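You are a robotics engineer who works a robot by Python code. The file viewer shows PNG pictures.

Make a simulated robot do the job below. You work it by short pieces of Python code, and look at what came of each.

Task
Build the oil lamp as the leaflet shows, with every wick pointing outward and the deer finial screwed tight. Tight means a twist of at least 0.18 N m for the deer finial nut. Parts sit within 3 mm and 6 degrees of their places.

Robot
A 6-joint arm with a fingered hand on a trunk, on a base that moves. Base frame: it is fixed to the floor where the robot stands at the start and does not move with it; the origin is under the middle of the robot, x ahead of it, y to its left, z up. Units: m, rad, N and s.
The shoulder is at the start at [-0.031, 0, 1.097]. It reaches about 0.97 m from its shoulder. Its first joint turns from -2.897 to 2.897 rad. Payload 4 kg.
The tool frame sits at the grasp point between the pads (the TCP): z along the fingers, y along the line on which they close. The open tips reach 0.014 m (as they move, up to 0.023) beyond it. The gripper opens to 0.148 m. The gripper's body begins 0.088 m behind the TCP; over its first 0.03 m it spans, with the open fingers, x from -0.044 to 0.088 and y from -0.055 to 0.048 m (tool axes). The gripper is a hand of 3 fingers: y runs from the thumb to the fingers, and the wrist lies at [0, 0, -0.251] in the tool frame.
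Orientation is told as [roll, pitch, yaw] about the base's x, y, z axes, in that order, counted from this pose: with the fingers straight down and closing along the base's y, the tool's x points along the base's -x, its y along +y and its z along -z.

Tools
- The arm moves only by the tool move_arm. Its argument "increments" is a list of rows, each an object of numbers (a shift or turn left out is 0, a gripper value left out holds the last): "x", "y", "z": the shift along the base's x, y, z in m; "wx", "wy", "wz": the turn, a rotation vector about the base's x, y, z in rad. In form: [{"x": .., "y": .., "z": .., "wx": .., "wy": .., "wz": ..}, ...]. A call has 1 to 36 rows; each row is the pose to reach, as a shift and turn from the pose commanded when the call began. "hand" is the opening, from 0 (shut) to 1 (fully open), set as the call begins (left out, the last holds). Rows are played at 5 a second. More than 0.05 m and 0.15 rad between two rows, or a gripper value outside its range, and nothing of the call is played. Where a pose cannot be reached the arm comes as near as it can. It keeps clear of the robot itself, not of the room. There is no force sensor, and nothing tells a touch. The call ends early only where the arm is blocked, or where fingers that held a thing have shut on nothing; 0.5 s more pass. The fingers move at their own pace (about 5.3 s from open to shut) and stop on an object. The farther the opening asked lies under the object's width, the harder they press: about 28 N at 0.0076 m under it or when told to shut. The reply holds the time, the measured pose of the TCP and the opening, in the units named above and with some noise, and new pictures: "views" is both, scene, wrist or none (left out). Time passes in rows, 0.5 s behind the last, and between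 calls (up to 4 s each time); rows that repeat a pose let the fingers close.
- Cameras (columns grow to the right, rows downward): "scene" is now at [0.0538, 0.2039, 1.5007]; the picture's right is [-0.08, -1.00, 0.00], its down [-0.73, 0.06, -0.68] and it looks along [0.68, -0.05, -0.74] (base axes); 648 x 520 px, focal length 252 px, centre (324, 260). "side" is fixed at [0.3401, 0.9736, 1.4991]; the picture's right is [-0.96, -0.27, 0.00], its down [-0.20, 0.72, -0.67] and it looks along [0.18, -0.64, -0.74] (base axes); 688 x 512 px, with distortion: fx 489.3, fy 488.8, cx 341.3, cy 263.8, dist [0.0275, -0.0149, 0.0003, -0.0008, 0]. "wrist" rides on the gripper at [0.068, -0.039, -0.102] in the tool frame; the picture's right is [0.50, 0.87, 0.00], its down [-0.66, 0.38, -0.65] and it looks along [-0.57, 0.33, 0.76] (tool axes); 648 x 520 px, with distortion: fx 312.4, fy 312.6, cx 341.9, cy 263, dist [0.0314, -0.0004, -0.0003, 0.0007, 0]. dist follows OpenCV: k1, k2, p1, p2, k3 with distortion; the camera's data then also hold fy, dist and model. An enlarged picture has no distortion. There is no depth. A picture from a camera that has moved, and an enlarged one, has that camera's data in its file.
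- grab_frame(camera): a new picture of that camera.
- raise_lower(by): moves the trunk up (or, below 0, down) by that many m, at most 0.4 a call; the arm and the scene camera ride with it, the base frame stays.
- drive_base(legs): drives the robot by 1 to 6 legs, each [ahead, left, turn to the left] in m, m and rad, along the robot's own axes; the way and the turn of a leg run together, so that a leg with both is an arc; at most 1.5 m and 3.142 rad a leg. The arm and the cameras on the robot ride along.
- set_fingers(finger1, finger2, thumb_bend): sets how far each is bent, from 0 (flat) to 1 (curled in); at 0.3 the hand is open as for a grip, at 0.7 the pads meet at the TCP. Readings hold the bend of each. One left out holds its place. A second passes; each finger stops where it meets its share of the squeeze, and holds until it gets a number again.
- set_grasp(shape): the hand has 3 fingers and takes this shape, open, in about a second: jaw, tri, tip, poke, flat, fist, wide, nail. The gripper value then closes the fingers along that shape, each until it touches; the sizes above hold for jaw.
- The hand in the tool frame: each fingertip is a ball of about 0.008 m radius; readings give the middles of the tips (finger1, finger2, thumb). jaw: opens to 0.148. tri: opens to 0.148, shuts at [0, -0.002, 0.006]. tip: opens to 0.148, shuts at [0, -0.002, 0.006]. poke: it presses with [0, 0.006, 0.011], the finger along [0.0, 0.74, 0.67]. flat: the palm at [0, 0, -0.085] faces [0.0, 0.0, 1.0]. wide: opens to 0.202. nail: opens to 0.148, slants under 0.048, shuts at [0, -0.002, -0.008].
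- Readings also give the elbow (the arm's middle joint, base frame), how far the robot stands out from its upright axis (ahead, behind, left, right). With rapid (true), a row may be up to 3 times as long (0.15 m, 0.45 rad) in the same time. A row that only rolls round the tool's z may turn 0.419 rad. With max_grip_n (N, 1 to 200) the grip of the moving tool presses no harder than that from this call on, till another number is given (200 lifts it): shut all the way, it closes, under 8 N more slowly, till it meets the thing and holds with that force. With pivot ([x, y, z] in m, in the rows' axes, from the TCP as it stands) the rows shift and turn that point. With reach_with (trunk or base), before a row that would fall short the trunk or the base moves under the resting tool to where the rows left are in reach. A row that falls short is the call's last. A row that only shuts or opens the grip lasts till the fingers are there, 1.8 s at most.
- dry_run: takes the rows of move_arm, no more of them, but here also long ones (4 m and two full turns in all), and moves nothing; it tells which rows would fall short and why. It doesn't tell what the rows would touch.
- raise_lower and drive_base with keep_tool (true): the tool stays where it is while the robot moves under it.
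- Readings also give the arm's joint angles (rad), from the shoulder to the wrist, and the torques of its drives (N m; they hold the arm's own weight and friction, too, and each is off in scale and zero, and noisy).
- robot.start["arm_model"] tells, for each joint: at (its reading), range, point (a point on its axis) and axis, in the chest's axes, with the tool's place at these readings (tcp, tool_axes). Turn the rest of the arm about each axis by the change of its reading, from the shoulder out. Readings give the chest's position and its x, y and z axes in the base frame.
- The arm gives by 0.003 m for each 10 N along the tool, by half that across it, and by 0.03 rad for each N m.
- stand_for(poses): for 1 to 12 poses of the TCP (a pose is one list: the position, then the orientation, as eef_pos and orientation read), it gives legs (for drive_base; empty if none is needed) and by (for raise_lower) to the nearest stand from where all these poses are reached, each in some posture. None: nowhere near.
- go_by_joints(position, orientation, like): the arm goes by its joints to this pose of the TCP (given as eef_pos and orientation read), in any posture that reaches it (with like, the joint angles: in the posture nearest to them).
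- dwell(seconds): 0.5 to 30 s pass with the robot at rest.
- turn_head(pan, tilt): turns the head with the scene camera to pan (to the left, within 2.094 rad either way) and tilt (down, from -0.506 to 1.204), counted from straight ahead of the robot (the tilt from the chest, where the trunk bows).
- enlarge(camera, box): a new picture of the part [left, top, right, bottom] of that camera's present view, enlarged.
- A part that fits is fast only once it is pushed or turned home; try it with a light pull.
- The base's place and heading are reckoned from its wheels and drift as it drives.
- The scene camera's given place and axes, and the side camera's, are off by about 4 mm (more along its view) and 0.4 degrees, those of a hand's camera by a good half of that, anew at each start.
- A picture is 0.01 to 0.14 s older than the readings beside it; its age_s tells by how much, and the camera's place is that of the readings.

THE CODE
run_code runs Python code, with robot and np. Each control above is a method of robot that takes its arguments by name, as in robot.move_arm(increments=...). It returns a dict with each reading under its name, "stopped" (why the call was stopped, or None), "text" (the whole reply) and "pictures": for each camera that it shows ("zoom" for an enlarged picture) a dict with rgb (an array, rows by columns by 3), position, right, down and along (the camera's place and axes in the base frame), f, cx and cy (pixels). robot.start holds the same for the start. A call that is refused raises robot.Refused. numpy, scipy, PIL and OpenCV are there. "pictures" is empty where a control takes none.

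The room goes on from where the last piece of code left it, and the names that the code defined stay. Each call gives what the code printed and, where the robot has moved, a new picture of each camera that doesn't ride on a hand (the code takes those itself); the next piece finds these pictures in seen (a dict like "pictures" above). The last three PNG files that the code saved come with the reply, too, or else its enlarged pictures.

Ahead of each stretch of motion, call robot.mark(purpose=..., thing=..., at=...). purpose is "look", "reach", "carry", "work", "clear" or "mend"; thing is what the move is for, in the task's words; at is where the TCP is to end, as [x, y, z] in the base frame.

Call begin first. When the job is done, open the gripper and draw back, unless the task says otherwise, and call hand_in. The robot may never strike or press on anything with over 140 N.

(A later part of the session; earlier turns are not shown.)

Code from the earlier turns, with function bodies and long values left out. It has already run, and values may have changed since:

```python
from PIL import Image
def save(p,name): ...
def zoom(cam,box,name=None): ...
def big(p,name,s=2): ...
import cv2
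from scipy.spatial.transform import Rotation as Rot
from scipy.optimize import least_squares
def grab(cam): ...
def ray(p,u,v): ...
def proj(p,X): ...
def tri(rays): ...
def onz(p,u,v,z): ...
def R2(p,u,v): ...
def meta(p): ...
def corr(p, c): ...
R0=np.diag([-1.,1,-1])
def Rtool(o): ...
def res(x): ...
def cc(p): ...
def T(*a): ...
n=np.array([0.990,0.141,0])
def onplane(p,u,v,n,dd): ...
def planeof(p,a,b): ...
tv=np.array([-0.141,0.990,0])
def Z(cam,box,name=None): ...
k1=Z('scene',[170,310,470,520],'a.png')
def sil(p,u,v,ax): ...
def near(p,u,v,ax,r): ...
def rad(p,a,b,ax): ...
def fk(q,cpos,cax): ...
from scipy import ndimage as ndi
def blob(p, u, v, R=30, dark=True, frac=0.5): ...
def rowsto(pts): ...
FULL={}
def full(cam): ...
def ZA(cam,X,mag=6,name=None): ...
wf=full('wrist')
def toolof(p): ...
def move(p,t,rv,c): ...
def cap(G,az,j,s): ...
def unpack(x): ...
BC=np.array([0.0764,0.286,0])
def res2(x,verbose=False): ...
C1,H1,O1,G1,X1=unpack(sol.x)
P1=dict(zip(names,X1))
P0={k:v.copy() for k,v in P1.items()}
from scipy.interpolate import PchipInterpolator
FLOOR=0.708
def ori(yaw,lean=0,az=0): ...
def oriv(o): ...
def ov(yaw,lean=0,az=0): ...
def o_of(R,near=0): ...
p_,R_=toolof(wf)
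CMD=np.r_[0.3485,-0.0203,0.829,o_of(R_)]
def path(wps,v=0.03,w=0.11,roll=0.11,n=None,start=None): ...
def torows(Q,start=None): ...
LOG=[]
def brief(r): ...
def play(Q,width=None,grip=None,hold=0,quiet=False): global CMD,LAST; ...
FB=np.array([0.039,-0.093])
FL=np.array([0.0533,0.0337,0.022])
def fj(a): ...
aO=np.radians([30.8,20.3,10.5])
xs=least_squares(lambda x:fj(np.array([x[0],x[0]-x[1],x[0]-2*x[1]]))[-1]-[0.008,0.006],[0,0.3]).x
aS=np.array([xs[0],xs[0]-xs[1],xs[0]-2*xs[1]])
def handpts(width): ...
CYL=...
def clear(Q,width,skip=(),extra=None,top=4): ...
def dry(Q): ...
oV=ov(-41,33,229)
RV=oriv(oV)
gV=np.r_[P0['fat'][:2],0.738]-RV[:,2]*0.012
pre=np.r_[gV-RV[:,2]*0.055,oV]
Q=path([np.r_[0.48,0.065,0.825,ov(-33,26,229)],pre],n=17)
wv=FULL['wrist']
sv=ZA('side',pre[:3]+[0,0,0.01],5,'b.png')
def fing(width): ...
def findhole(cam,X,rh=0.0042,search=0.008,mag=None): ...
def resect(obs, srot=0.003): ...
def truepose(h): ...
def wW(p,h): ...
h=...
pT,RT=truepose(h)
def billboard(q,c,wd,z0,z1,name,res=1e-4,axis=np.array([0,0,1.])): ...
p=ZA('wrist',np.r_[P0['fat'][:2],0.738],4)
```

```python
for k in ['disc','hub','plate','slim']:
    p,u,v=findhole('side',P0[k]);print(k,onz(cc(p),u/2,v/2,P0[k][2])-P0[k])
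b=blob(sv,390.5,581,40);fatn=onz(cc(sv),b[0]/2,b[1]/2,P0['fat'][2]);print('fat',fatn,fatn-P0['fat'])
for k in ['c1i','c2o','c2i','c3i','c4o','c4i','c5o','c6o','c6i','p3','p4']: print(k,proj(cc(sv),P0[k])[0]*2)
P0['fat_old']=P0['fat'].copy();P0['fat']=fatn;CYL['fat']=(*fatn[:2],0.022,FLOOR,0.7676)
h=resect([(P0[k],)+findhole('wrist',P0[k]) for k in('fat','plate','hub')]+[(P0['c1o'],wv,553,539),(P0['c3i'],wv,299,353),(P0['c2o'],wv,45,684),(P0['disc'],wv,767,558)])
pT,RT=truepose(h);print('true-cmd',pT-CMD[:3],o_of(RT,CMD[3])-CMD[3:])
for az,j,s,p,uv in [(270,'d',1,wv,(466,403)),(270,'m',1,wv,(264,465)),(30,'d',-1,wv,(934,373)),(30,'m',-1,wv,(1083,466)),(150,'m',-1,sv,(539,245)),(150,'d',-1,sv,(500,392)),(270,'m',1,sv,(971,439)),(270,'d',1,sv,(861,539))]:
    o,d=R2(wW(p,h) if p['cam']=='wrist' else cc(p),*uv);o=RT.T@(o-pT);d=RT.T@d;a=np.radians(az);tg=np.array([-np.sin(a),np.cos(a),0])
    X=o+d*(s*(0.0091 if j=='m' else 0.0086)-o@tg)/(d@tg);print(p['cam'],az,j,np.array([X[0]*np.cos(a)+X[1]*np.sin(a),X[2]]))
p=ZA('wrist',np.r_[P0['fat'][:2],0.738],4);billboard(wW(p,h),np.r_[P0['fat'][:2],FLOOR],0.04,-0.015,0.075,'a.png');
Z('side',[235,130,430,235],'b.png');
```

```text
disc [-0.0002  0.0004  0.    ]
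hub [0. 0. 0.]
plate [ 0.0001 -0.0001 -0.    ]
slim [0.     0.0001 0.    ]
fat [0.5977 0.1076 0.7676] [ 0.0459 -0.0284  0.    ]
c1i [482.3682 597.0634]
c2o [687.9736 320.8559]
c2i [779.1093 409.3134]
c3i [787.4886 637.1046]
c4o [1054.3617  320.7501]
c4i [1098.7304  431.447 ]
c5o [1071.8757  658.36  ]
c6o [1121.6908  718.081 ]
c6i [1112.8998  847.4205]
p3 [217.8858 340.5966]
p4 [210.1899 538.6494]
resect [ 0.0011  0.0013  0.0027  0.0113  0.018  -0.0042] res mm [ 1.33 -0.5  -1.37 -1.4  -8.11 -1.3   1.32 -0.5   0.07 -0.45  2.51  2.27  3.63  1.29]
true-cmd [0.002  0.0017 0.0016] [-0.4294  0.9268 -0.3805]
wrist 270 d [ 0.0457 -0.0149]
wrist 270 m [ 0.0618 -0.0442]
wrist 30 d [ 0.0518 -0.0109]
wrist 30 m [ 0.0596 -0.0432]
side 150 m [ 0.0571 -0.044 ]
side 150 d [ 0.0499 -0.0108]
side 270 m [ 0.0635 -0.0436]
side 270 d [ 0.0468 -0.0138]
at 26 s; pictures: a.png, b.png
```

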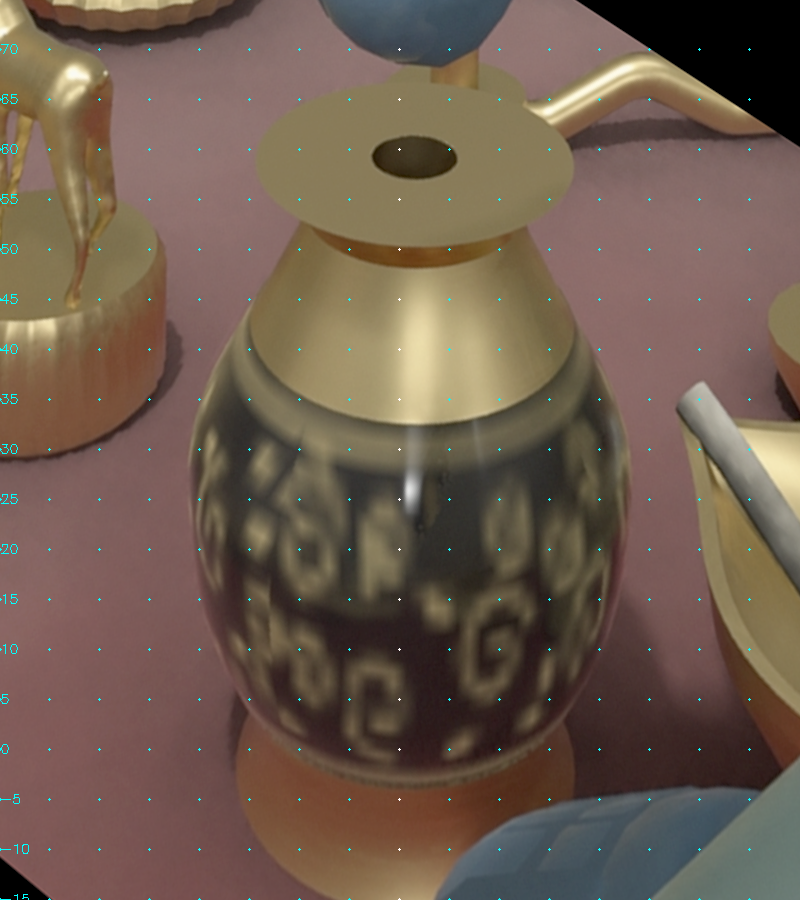

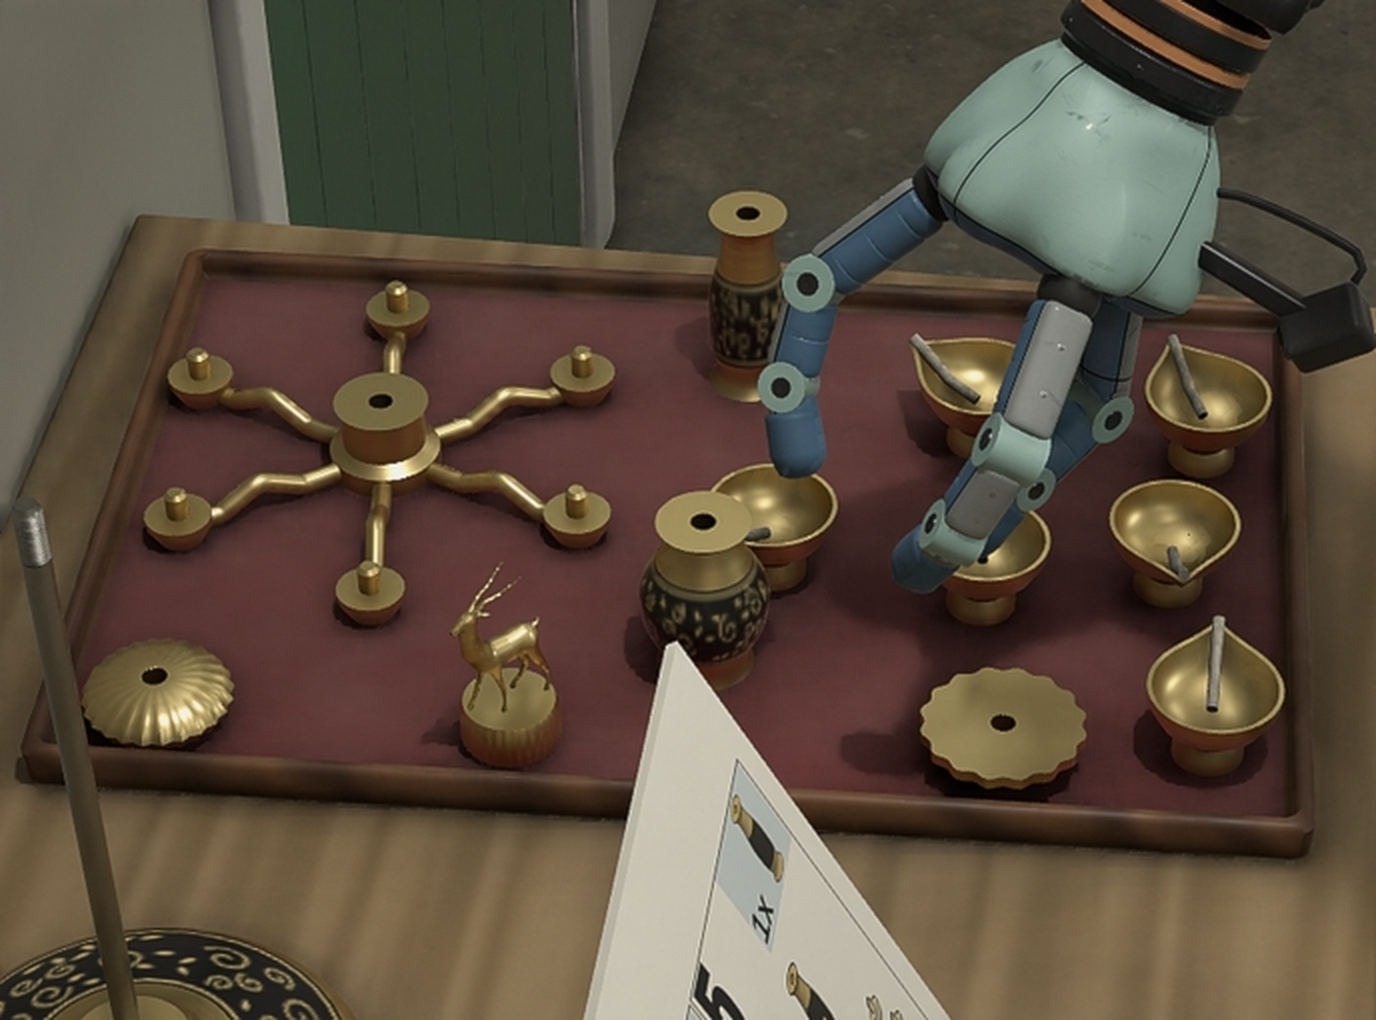

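```python
def resect(obs,srot=0.003):
    c=toolof(obs[0][1])[0]
    def rs(h):
        r=[]
        for X,p,u,v in obs:
            q=move(cc(meta(p)),h[:3],h[3:],c);r+=list((proj(q,X)[0]-[u/2,v/2])/p['f']*np.linalg.norm(X-q['position'])/0.0002)
        return np.r_[r,h[:3]/0.003,(h[3:]-[0,0,0.007])/srot]
    s=least_squares(rs,np.zeros(6),x_scale=1e-3,loss='soft_l1',f_scale=2);s=least_squares(rs,s.x,x_scale=1e-3,loss='cauchy',f_scale=2.5)
    print('resect',s.x,'res mm',np.round(s.fun[:-6]*0.2,2));return s.x
h=resect([(P0[k],)+findhole('wrist',P0[k]) for k in('fat','plate')]+[(P0['hub'],wv,543.5,682),(P0['c1o'],wv,553,539),(P0['c3i'],wv,299,353),(P0['c2o'],wv,45,684),(P0['disc'],wv,767,558)])
pT,RT=truepose(h);print('true-cmd',pT-CMD[:3],o_of(RT,CMD[3])-CMD[3:])
def fing(width,th=False):
    if th:
        a3=np.radians(np.interp(width,[0,0.06,0.148],[-36,-20,10.5]))
        x=least_squares(lambda x:fj(np.array([x[0],x[0]-x[1],a3]))[-1]-[width/2+0.008,0.006],[0.4,0.7]).x
        return fj(np.array([x[0],x[0]-x[1],a3]))
    x=least_squares(lambda x:fj(np.array([x[0],x[0]-x[1],x[0]-2*x[1]]))[-1]-[width/2+0.008,0.006],[0.3,0.3]).x
    return fj(np.array([x[0],x[0]-x[1],x[0]-2*x[1]]))
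def handpts(width):
    P=[];ws=np.broadcast_to(width,3)
    for (az,nm),w_ in zip(((30,'f1'),(150,'f2'),(270,'th')),ws):
        J=fing(w_,nm=='th');c,s=np.cos(np.radians(az)),np.sin(np.radians(az))
        for i in range(3):
            for t in np.linspace(0,1,6): 
                r_,z_=J[i]*(1-t)+J[i+1]*t;P.append((r_*c,r_*s,z_,0.008 if (i==2 and t>.3) else 0.0098,nm))
    for z_ in(-0.095,-0.12,-0.15,-0.18):
        for a in np.arange(0,360,30): P.append((0.03*np.cos(np.radians(a)),(0.038 if z_>-0.13 else 0.03)*np.sin(np.radians(a)),z_,0.01,'palm'))
    for x_,y_ in[(0,0),(.015,0),(-.015,0),(0,.015),(0,-.015)]: P.append((x_,y_,-0.095,0.01,'palm'))
    P+=[(0.076,-0.044,-0.114,0.022,'cam'),(0.05,-0.029,-0.118,0.012,'cam'),(0,0,-0.251,0.055,'wrist'),(0,0,-0.2,0.05,'wrist')]
    return np.array([p[:4] for p in P]),[p[4] for p in P]
for az in (190,197,204,210):
    o_=ov(az-270,33,az);R_=oriv(o_);g=np.r_[P0['fat'][:2],0.7375]-R_[:,2]*0.006
    print(az);clear(path([np.r_[g,o_]],start=np.r_[g-R_[:,2]*0.05,o_],v=0.005),0.058,top=6,skip=['fat'])
```

```text
resect [-0.0005  0.0023  0.0019 -0.0001 -0.0011  0.0048] res mm [ 0.14  0.16 -0.11 -0.02 -0.5  -0.22  0.03 -0.71 -0.04 -0.32  0.18  0.35  0.05  0.48]
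true-cmd [0.0004 0.0026 0.0008] [ 0.4559  0.1591 -0.0107]
190
clear: [('c1w', (0.0008, 'f2', 13)), ('floor', (0.0013, 'th', 13)), ('c1', (0.0088, 'f2', 13)), ('c3', (0.0123, 'th', 13)), ('deer', (0.0165, 'f1', 13)), ('plate', (0.0207, 'th', 13))] shelf (0.3178, 'wrist', 0) leaflet (0.1832, 'cam', 13) wall (0.2375, 'f2', 13)
197
clear: [('floor', (0.0013, 'th', 13)), ('c1w', (0.0038, 'f2', 13)), ('c3', (0.0047, 'th', 13)), ('c1', (0.0125, 'f2', 13)), ('deer', (0.0216, 'f1', 13)), ('plate', (0.027, 'th', 13))] shelf (0.3169, 'wrist', 0) leaflet (0.1965, 'cam', 13) wall (0.2325, 'f2', 13)
204
clear: [('c3', (-0.0, 'th', 13)), ('floor', (0.0013, 'th', 13)), ('c1w', (0.0071, 'f2', 12)), ('c1', (0.0122, 'th', 13)), ('deer', (0.0254, 'f1', 13)), ('p4', (0.0314, 'f2', 13))] shelf (0.3148, 'wrist', 0) leaflet (0.2107, 'cam', 13) wall (0.2275, 'f2', 13)
210
clear: [('c3', (-0.0013, 'th', 13)), ('floor', (0.0013, 'th', 13)), ('c1', (0.0089, 'th', 11)), ('c1w', (0.0099, 'f2', 11)), ('c3w', (0.0249, 'th', 10)), ('deer', (0.0289, 'f1', 13))] shelf (0.3121, 'wrist', 0) leaflet (0.2221, 'f1', 13) wall (0.2235, 'f2', 13)
at 26 s; pictures: 194_zoom.png, 197_zoom.png
```

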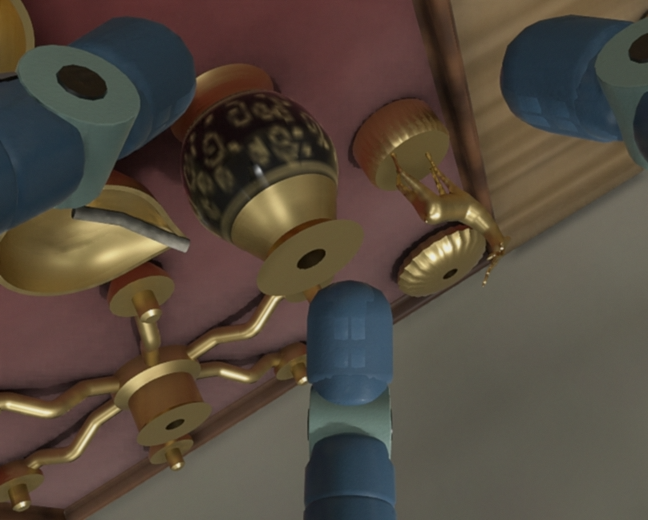

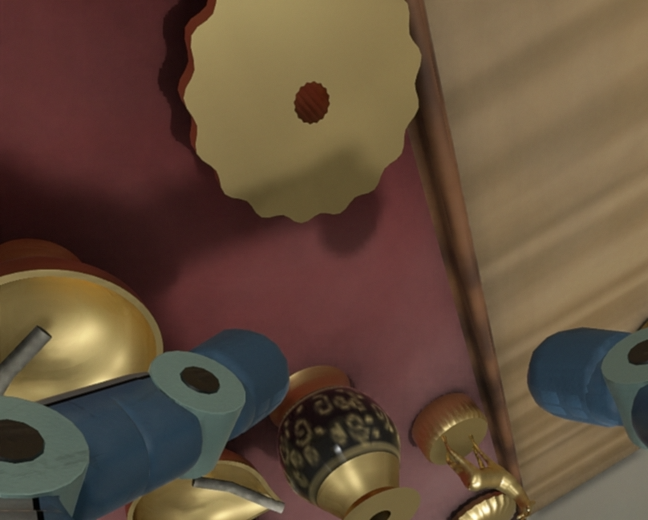

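```python
OFF=np.array([0.0004,0.0028,0.0006])
oV=ov(196.5-270,33,196.5);RV=oriv(oV);gV=np.r_[P0['fat'][:2],0.7378]-RV[:,2]*0.006
robot.mark(purpose='reach',thing='fat vase (step 2)',at=[float(v) for v in gV-OFF])
pre=np.r_[gV-OFF-RV[:,2]*0.036,oV]
Q=path([np.r_[gV-OFF-RV[:,2]*0.056,oV],pre],v=0.015);clear(Q,0.058)
play(Q,width=0.057)
ob=[(P0[k],)+findhole('wrist',P0[k],search=0.005) for k in('fat',)]
p,u,v=findhole('side',P0['fat']);print('side fat',onz(cc(p),u/2,v/2,P0['fat'][2])-P0['fat'])
big(full('wrist'),'a.png');wv=FULL['wrist']
h=resect(ob);pT,RT=truepose(h);print('true-cmd',pT-CMD[:3],o_of(RT,CMD[3])-CMD[3:])
```

```text
clear: [('fat', (0.0047, 'f1', 9)), ('c3', (0.0171, 'th', 9)), ('c1', (0.0232, 'th', 9)), ('c1w', (0.0285, 'f2', 9))] shelf (0.3117, 'wrist', 0) leaflet (0.2011, 'cam', 9) wall (0.253, 'f2', 9)
t 28.0 stopped None | eef [0.5763, 0.098, 0.7729] [0.577, -0.001, -1.283] w 0.0564 bend [0.55, 0.55, 0.54] 
 tips [[0.031, 0.0181, 0.0056], [-0.0313, 0.0185, 0.0056], [-0.0004, -0.0371, 0.0061]] 
 q [1.829, 0.557, 0.0, 2.091, 1.463, 0.59, -2.042] tau [3.11, -13.41, -0.32, -4.01, 0.29, 0.04, 0.03] chest [0.0621, 0.2309, 0.9546]
 cmd [  0.5754   0.0983   0.7724 -73.5    -31.6411  -9.3725] cam-cmd [ 0.0006  0.0005 -0.0002] [0.0472 0.0511 0.0843]
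side fat [ 0.0005 -0.0002  0.    ]
resect [ 0.0005  0.0024 -0.0001  0.      0.      0.007 ] res mm [ 0.01 -0.01]
true-cmd [ 0.0011  0.0029 -0.0003] [ 0.4505  0.1173 -0.1384]
at 28 s; pictures: scene, side, a.png
```

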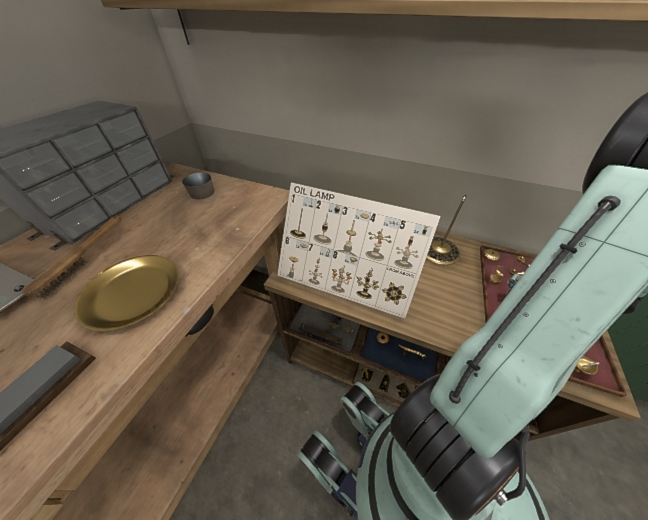

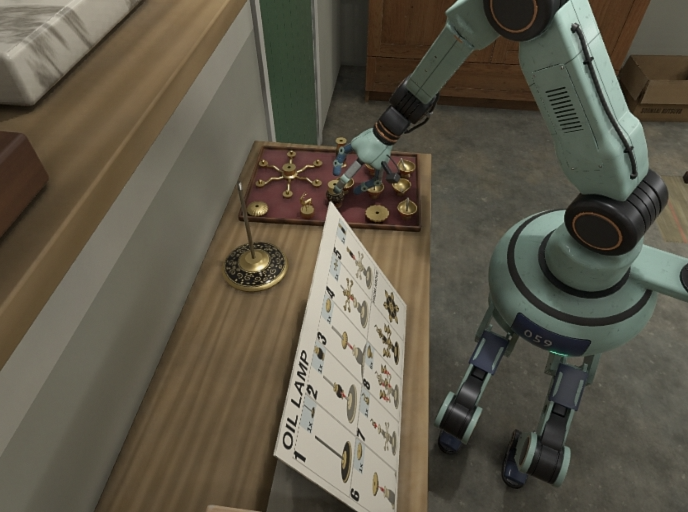

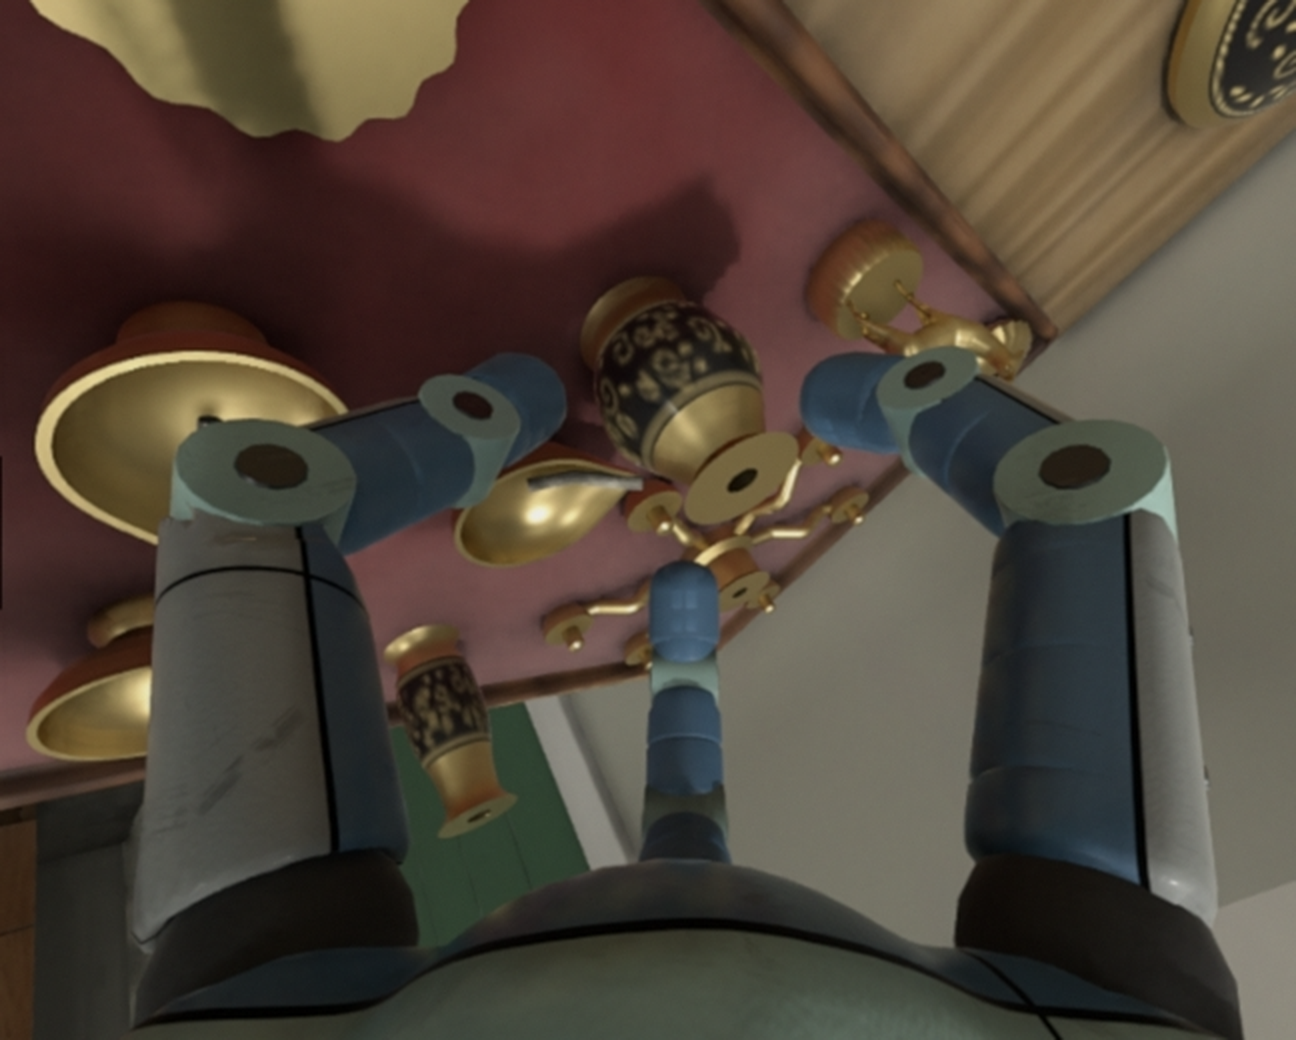

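```python
OFF=np.array([0.0006,0.0029,0.0003])
gV=np.r_[P0['fat'][:2],0.7372]-RV[:,2]*0.006
Q=path([np.r_[gV-OFF,oV]],v=0.012);play(Q)
play([CMD]*2,width=0,grip=10)
big(full('wrist'),'a.png');wv=FULL['wrist']
sv=ZA('side',gV,6,'b.png')
```

```text
t 29.4 stopped None | eef [0.5949, 0.1036, 0.7425] [0.577, -0.001, -1.283] w 0.0564 bend [0.55, 0.55, 0.54] 
 tips [[0.031, 0.0181, 0.0056], [-0.0313, 0.0185, 0.0056], [-0.0004, -0.0371, 0.0061]] 
 q [1.785, 0.641, 0.0, 2.046, 1.557, 0.569, -2.108] tau [3.64, -14.81, -0.33, -3.91, 0.3, 0.13, 0.01] chest [0.0621, 0.2309, 0.9546]
 cmd [  0.594    0.1038   0.7419 -73.5    -31.6411  -9.3725] cam-cmd [ 0.0001 -0.0018  0.0005] [ 0.0734  0.0469 -0.0101]
t 30.8 stopped None | eef [0.5946, 0.1036, 0.7425] [0.577, -0.003, -1.283] w 0.0392 bend [0.6, 0.6, 0.59] 
 tips [[0.0229, 0.0121, 0.005], [-0.0237, 0.0132, 0.0058], [0.0001, -0.0267, 0.0061]] 
 q [1.785, 0.639, 0.0, 2.046, 1.557, 0.567, -2.108] tau [3.27, -14.94, -0.37, -3.97, 0.19, 0.15, 0.09] chest [0.0621, 0.2309, 0.9546]
 cmd [  0.594    0.1038   0.7419 -73.5    -31.6411  -9.3725] cam-cmd [-0.0003 -0.0017  0.0005] [0.0608 0.0764 0.0373]
at 31 s; pictures: scene, side, a.png, b.png
```

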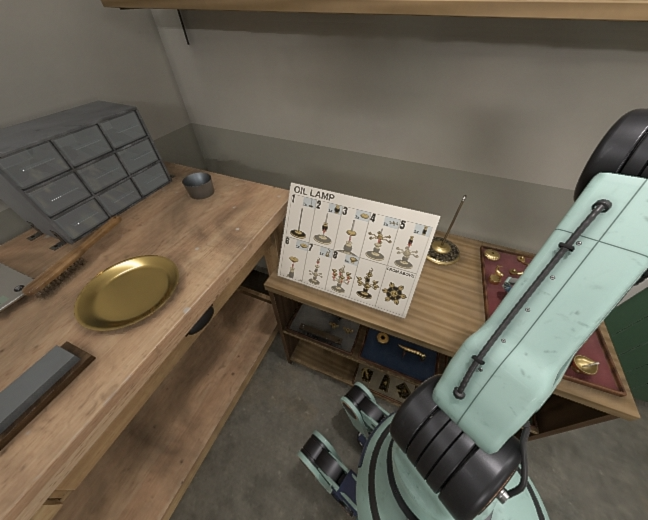

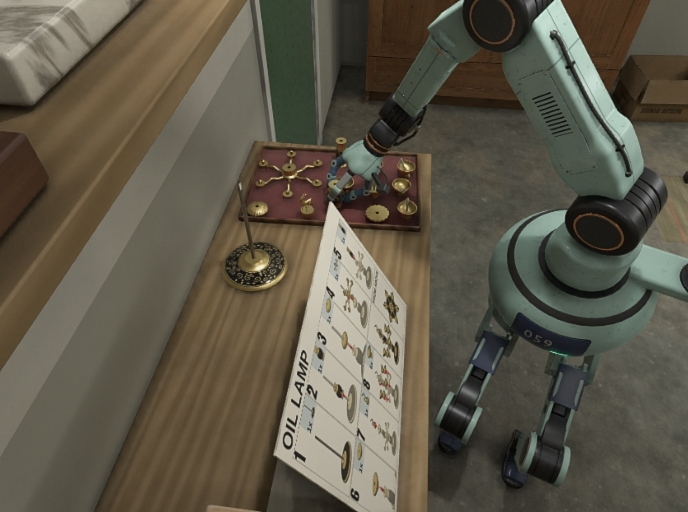

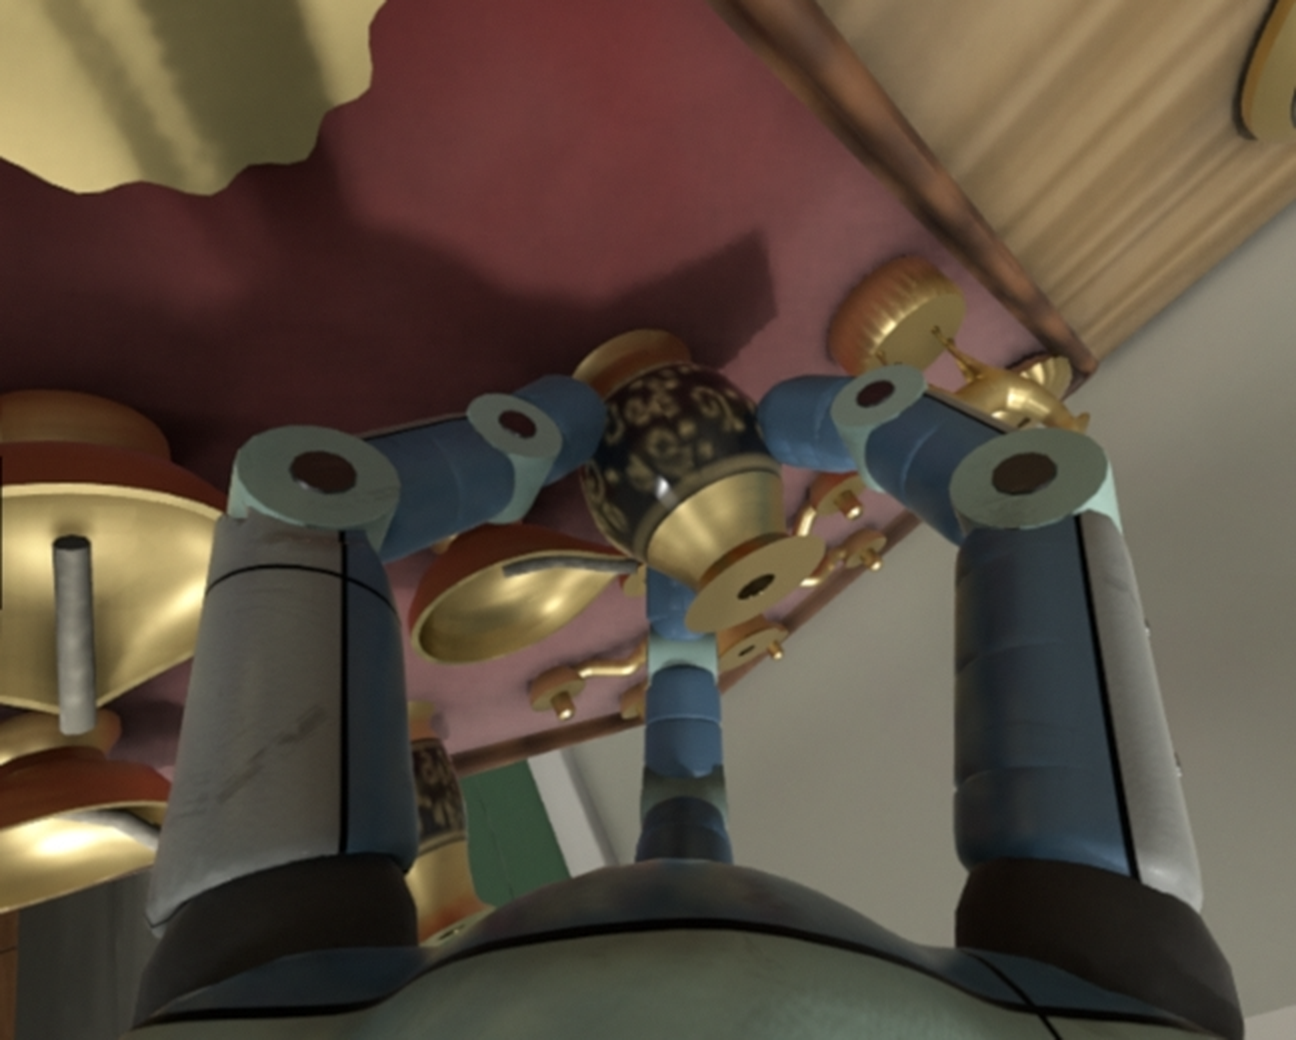

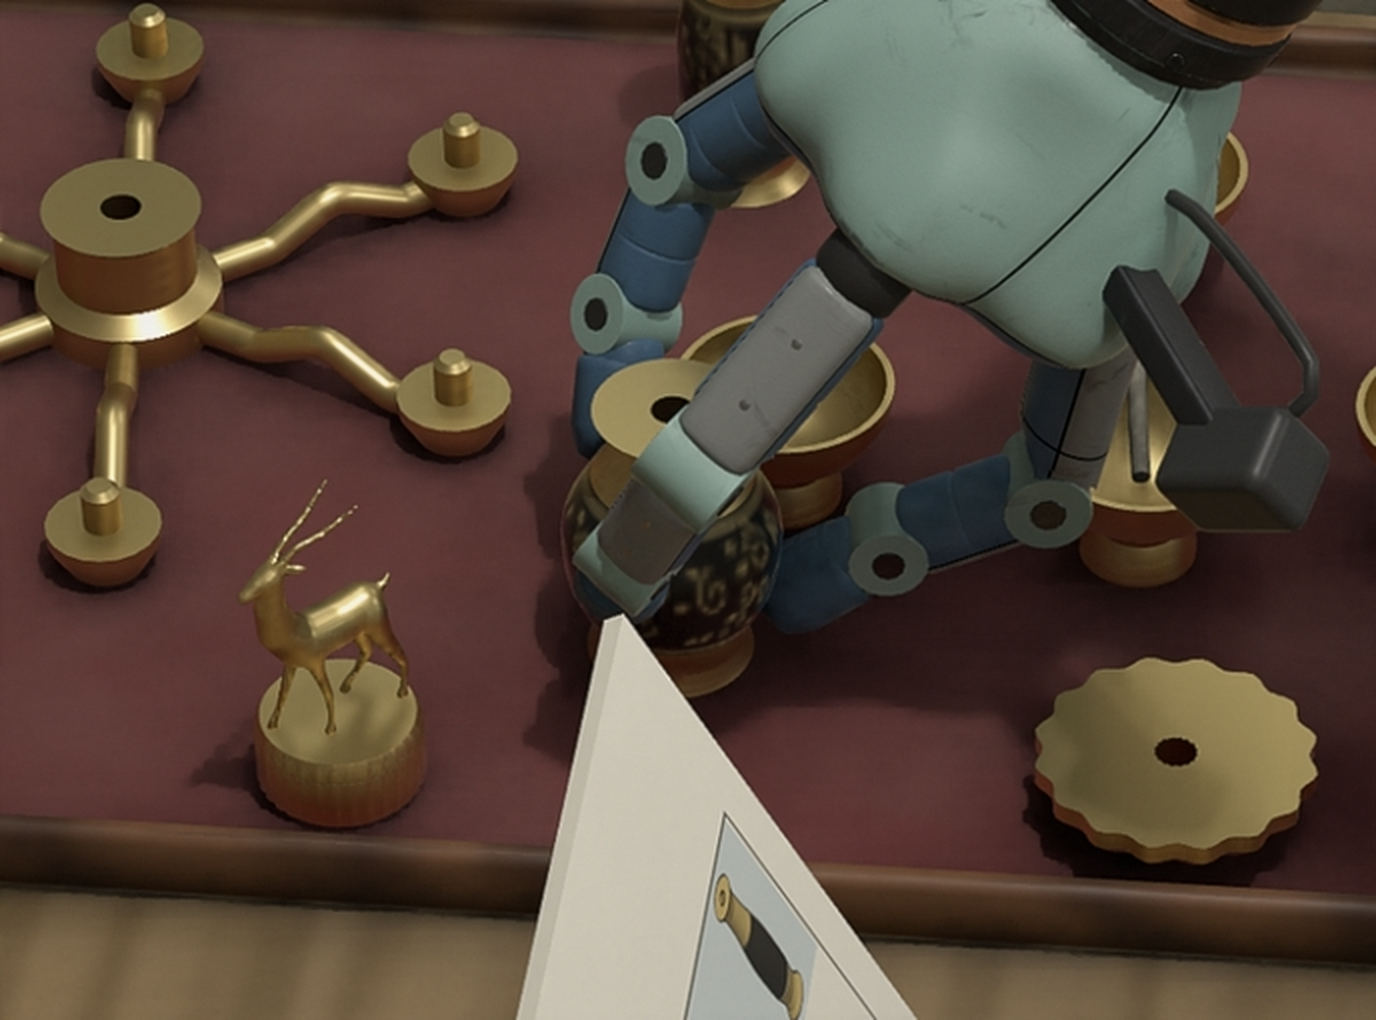

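```python
h=resect([(P0['hub'],wv,747,650.5),(P0['c3i'],wv,71,541),(P0['c3o'],wv,78,730),(P0['c1i'],wv,507,570),(P0['p4'],wv,853,514),(P0['p3'],wv,566,716),(P0['p5'],wv,876,567)])
pT,RT=truepose(h);print('true-cmd',pT-CMD[:3],o_of(RT,CMD[3])-CMD[3:])
ROD=P0['rodtop'].copy()
botT=RT.T@(np.r_[P0['fat'][:2],FLOOR]-pT);axT=RT.T@np.array([0,0,1.]);print(botT,axT)
wv_grip=wv
oH=ov(240-270,33,240);OFFR=np.array([-0.0005,0.0035,0.0])
hov=np.r_[ROD+[0,0,0.009]-oriv(oH)@botT-OFFR,oH]
Q=path([CMD+[0,0,0.035,0,0,0],np.r_[0.62,0.15,0.90,ov(212-270,33,212)],np.r_[hov[:3]+[-0.02,-0.05,0.012],oH],hov],v=0.03)
del CYL['fat']
ex=np.array([np.r_[botT+axT*0.016,0.017]])
clear(Q,0.04,extra=ex);dry(Q)
robot.mark(purpose='carry',thing='fat vase onto the rod',at=[float(v) for v in hov[:3]])
play(Q)
big(full('wrist'),'a.png');wv=FULL['wrist']
sv=ZA('side',ROD+[0,0,0.03],6,'b.png');zv=ZA('scene',ROD+[0,0,0.03],6,'c.png')
```

```text
resect [-0.0006  0.0029 -0.0004 -0.0024 -0.0017  0.0129] res mm [ -0.05  -0.08   0.01   0.15  -0.1   -0.21  -0.01   0.01 -62.65  28.4    0.87   0.12  -6.82 -20.91]
true-cmd [-0.0009  0.0012  0.0001] [ 0.8449  0.1066 -0.2499]
[ 0.0013 -0.0142  0.0314] [-0.0036  0.5442 -0.839 ]
clear: [('c1w', (0.0038, 'f2', 0)), ('floor', (0.0057, 'part', 0)), ('rod', (0.0079, 'part', 16)), ('c3', (0.0105, 'th', 0))] shelf (0.0626, 'wrist', 13) leaflet (0.1137, 'cam', 16) wall (0.0738, 'f2', 16)
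dry: every row is in reach
t 34.7 stopped None | eef [0.7063, 0.3397, 0.9786] [0.573, -0.003, -0.526] w 0.0387 bend [0.6, 0.6, 0.59] 
 tips [[0.0229, 0.0126, 0.0057], [-0.0237, 0.0132, 0.0058], [-0.0002, -0.0272, 0.0047]] 
 q [1.492, 0.522, 0.0, 1.299, 0.817, 1.185, -1.459] tau [3.98, -17.04, -0.41, -6.34, 0.73, -0.05, 0.05] chest [0.0622, 0.2309, 0.9546]
 cmd [  0.7066   0.3376   0.978  -30.     -16.5    -28.5788] cam-cmd [-0.0006  0.0004 -0.0006] [-0.0498  0.0706  0.103 ]
at 35 s; pictures: scene, side, a.png, b.png, c.png
```

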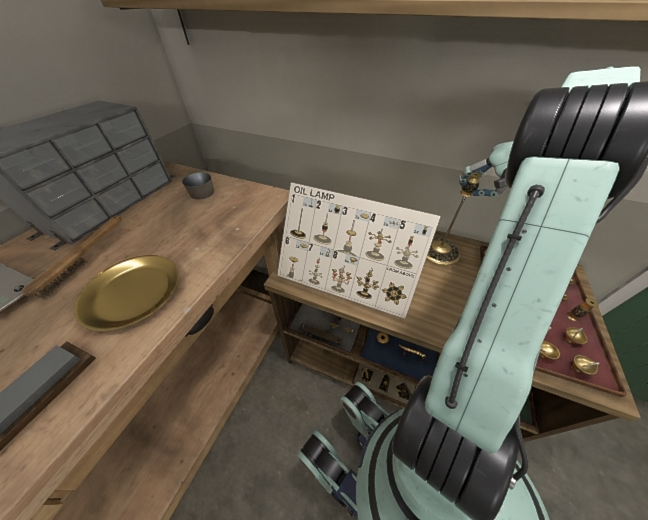

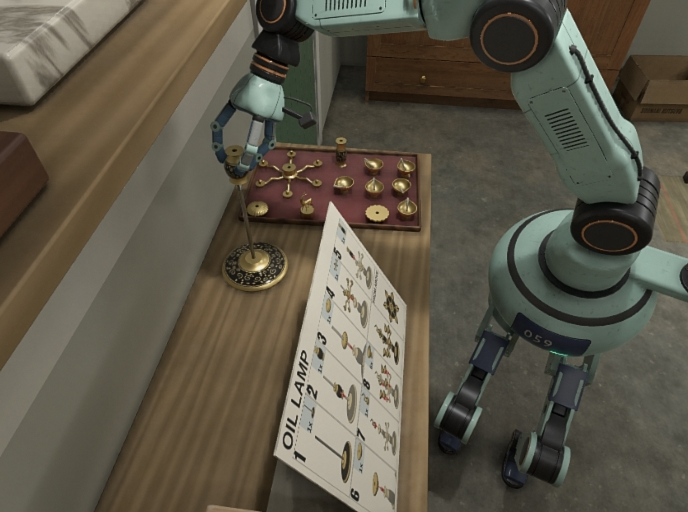

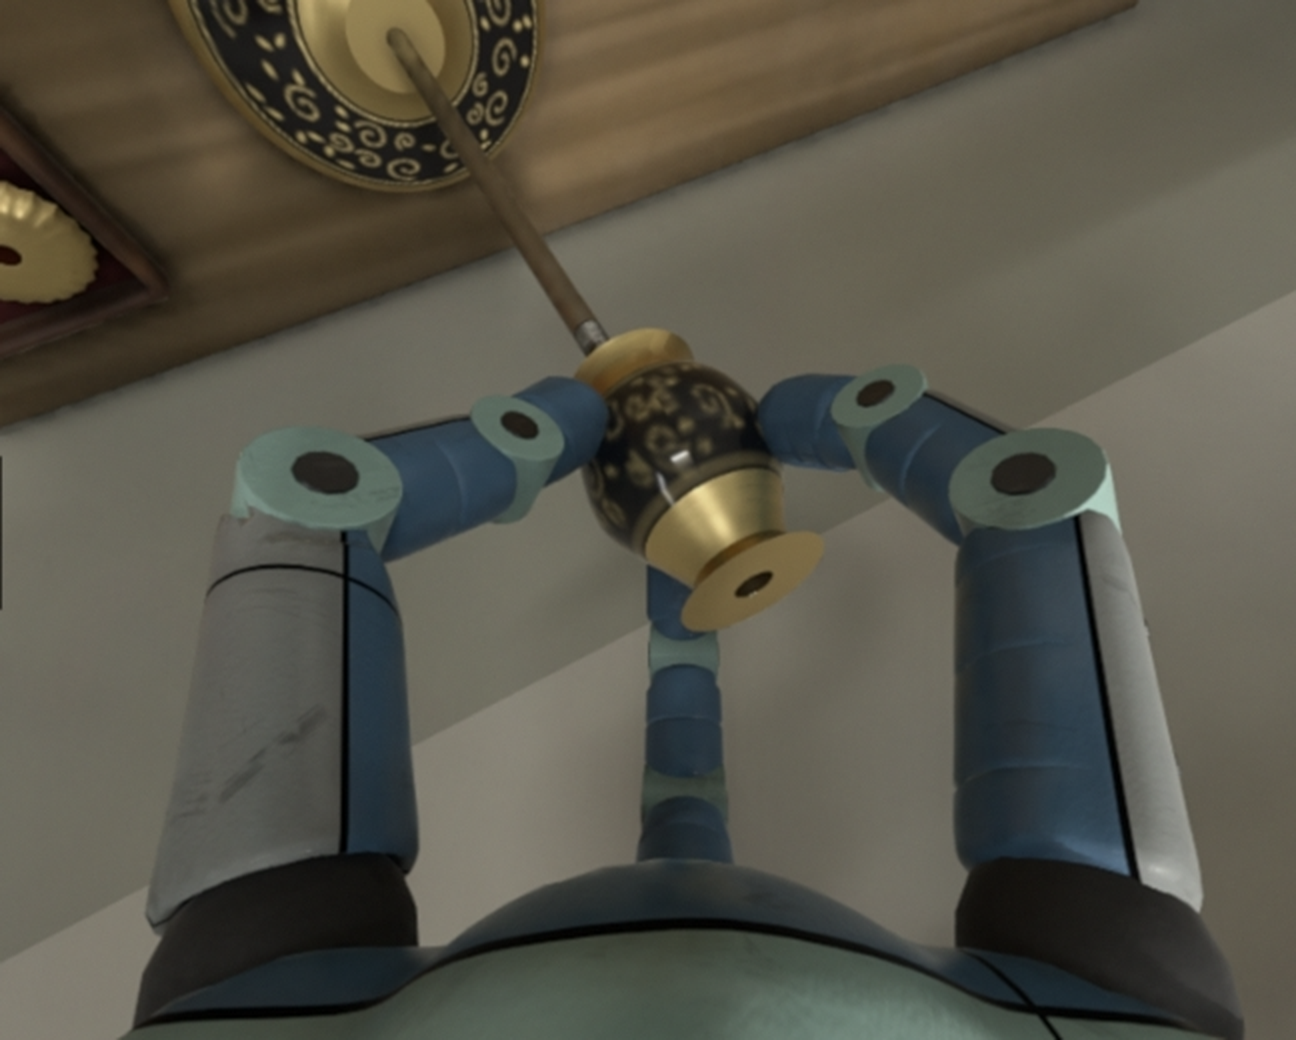

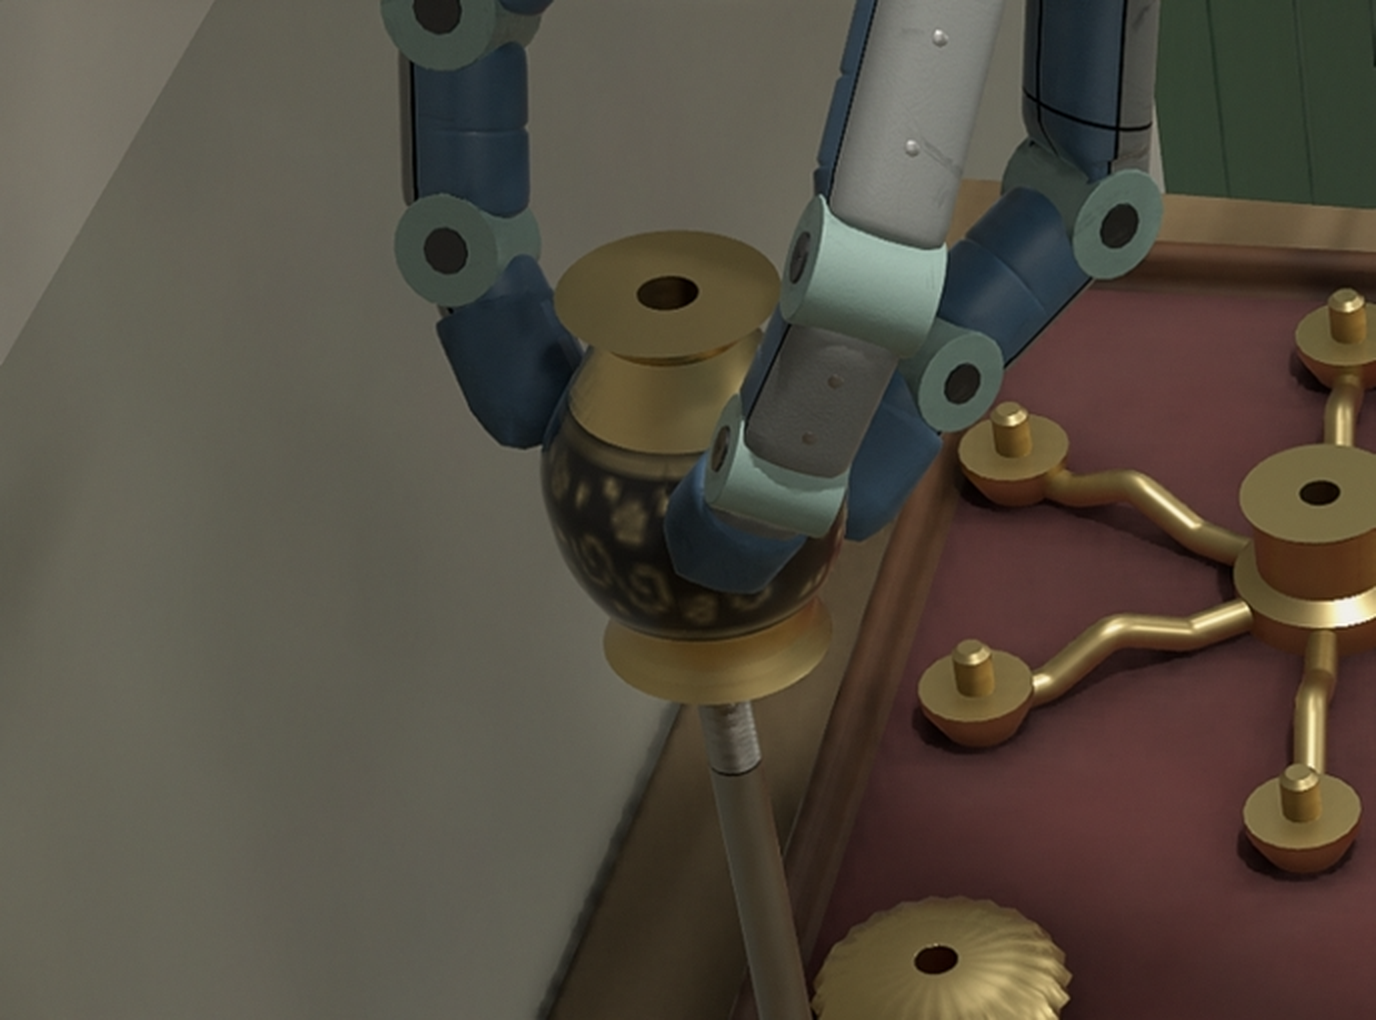

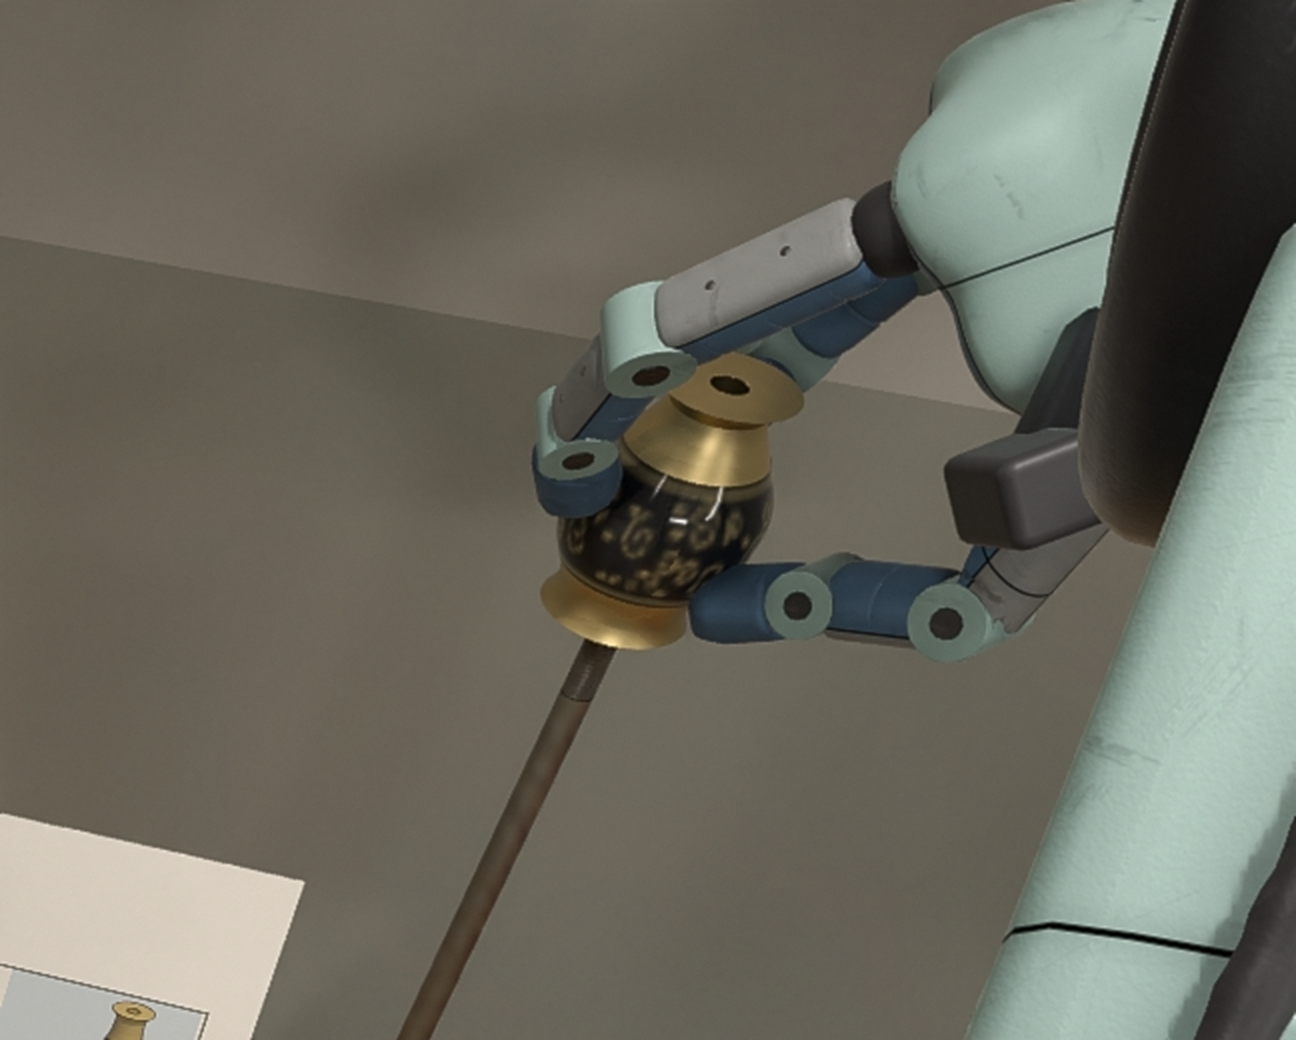

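```python
def camW(p,h=None):
    if p['cam']=='wrist': return wW(p,HW if h is None else h)
    if p['cam']=='scene': return move(cc(p),O1[:3],O1[3:],BC+[0,0,1])
    return cc(p)
def warp(q,c,wd,z0,z1,res=1e-4):
    d=c-q['position'];side=np.cross(d,[0,0,1.]);side/=np.linalg.norm(side)
    N=int(round(wd/res));xs=np.arange(-N,N+1)*res;zs=np.arange(z1,z0,-res);XX,ZZ=np.meshgrid(xs,zs)
    P=c+XX.reshape(-1,1)*side+ZZ.reshape(-1,1)*np.array([0,0,1.]);uv=(proj(q,P)-0.5).reshape(*XX.shape,2).astype(np.float32)
    return cv2.remap(np.asarray(q['rgb']).astype(np.float32),uv[...,0],uv[...,1],cv2.INTER_CUBIC,borderMode=cv2.BORDER_REPLICATE),side,N
def symm(q,c,z0,z1,r0,r1,S=0.005,res=1e-4):
    im,side,N=warp(q,c,r1+S+0.002,z0,z1,res);im=cv2.GaussianBlur(im,(0,0),2)
    gx=cv2.Sobel(im,cv2.CV_32F,1,0);gy=cv2.Sobel(im,cv2.CV_32F,0,1)
    Jc=((gx+1j*gy)**2).sum(2);m=np.sqrt(np.abs(Jc));loc=ndi.maximum_filter(m,15);E=Jc/(m**2+1e-6)*(m/(loc+8))**2
    rr=np.arange(int(r0/res),int(r1/res));ss=np.arange(-int(S/res),int(S/res)+1)
    sc_=np.array([np.maximum((E[:,N+s+rr]*E[:,N+s-rr]).real,0).sum() for s in ss]);i=int(np.clip(sc_.argmax(),1,len(ss)-2))
    d=0.5*(sc_[i-1]-sc_[i+1])/(sc_[i-1]-2*sc_[i]+sc_[i+1])
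    rest=sc_[abs(ss-ss[i])>8].max()
    return (ss[i]+d)*res,side,sc_[i]/rest
def sheet(qs,c,wd,z0,z1,name,res=1.5e-4):
    Image.fromarray(np.hstack([billboard(q,c,wd,z0,z1,None,res) for q in qs])).save(name)
def rodfit(p,zs=(-0.035,-0.17)):
    # shift wrist estimate so that the rod lies on the axis
    global HW
    for it in range(2):
        q=camW(p);a,side,_=symm(q,ROD,zs[0]-0.01,zs[0]+0.01,0.003,0.005,0.008);b,_,_=symm(q,ROD,zs[1]-0.015,zs[1]+0.015,0.003,0.005,0.008)
        sl=(a-b)/(zs[0]-zs[1]);rv=-sl*np.cross([0,0,1.],side);c=toolof(p)[0]
        HW=HW+np.r_[-a*side-np.cross(rv,ROD+[0,0,zs[0]]-c),rv]
    print('HW',HW)
def offsets(qs,c,bands,ref):
    out=[]
    for q in qs:
        r0,side,k0=symm(q,c,*ref) if ref else (0,None,0);row=[]
        for b in bands:
            s,side,k=symm(q,c,*b);row.append((s-r0,k))
        print(q['cam'],'side',side[:2],'ref %.2f (%.1f)'%(r0*1e3,k0),['%.2f (%.1f)'%(s*1e3,k) for s,k in row]);out.append((side[:2],[s for s,k in row]))
    A=np.array([o[0] for o in out]);B=np.array([o[1] for o in out]);X=np.linalg.lstsq(A,B,rcond=None)[0];print('xy mm',X.T*1e3,'res',(A@X-B).T*1e3);return X.T
HW=np.array([-0.0005,0.0035,0,0,0,0.007]);rodfit(wv)
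wz=ZA('wrist',ROD+[0,0,0.015],2.2)
qs=[camW(p) for p in(wz,sv,zv)]
sheet(qs,ROD,0.03,-0.04,0.085,'a.png')
X=offsets(qs,ROD,[(-0.008,0.011,0.005,0.0185),(0.060,0.078,0.001,0.017)],(-0.04,-0.02,0.003,0.005))
```

```text
HW [-0.0013  0.0051  0.     -0.0029 -0.0013  0.007 ]
wrist side [ 0.4003 -0.9164] ref 0.02 (6.4) ['-1.15 (1.3)', '-0.27 (1.8)']
side side [-0.8631 -0.505 ] ref -0.25 (2.7) ['2.43 (1.3)', '2.79 (1.7)']
scene side [-0.0379 -0.9993] ref 0.04 (3.8) ['0.40 (1.0)', '1.30 (1.5)']
xy mm [[-2.8194 -0.1277]
 [-2.708  -1.0399]] res [[ 0.1388  0.0716 -0.1635]
 [ 0.1365  0.0704 -0.1608]]
at 35 s; pictures: a.png
```

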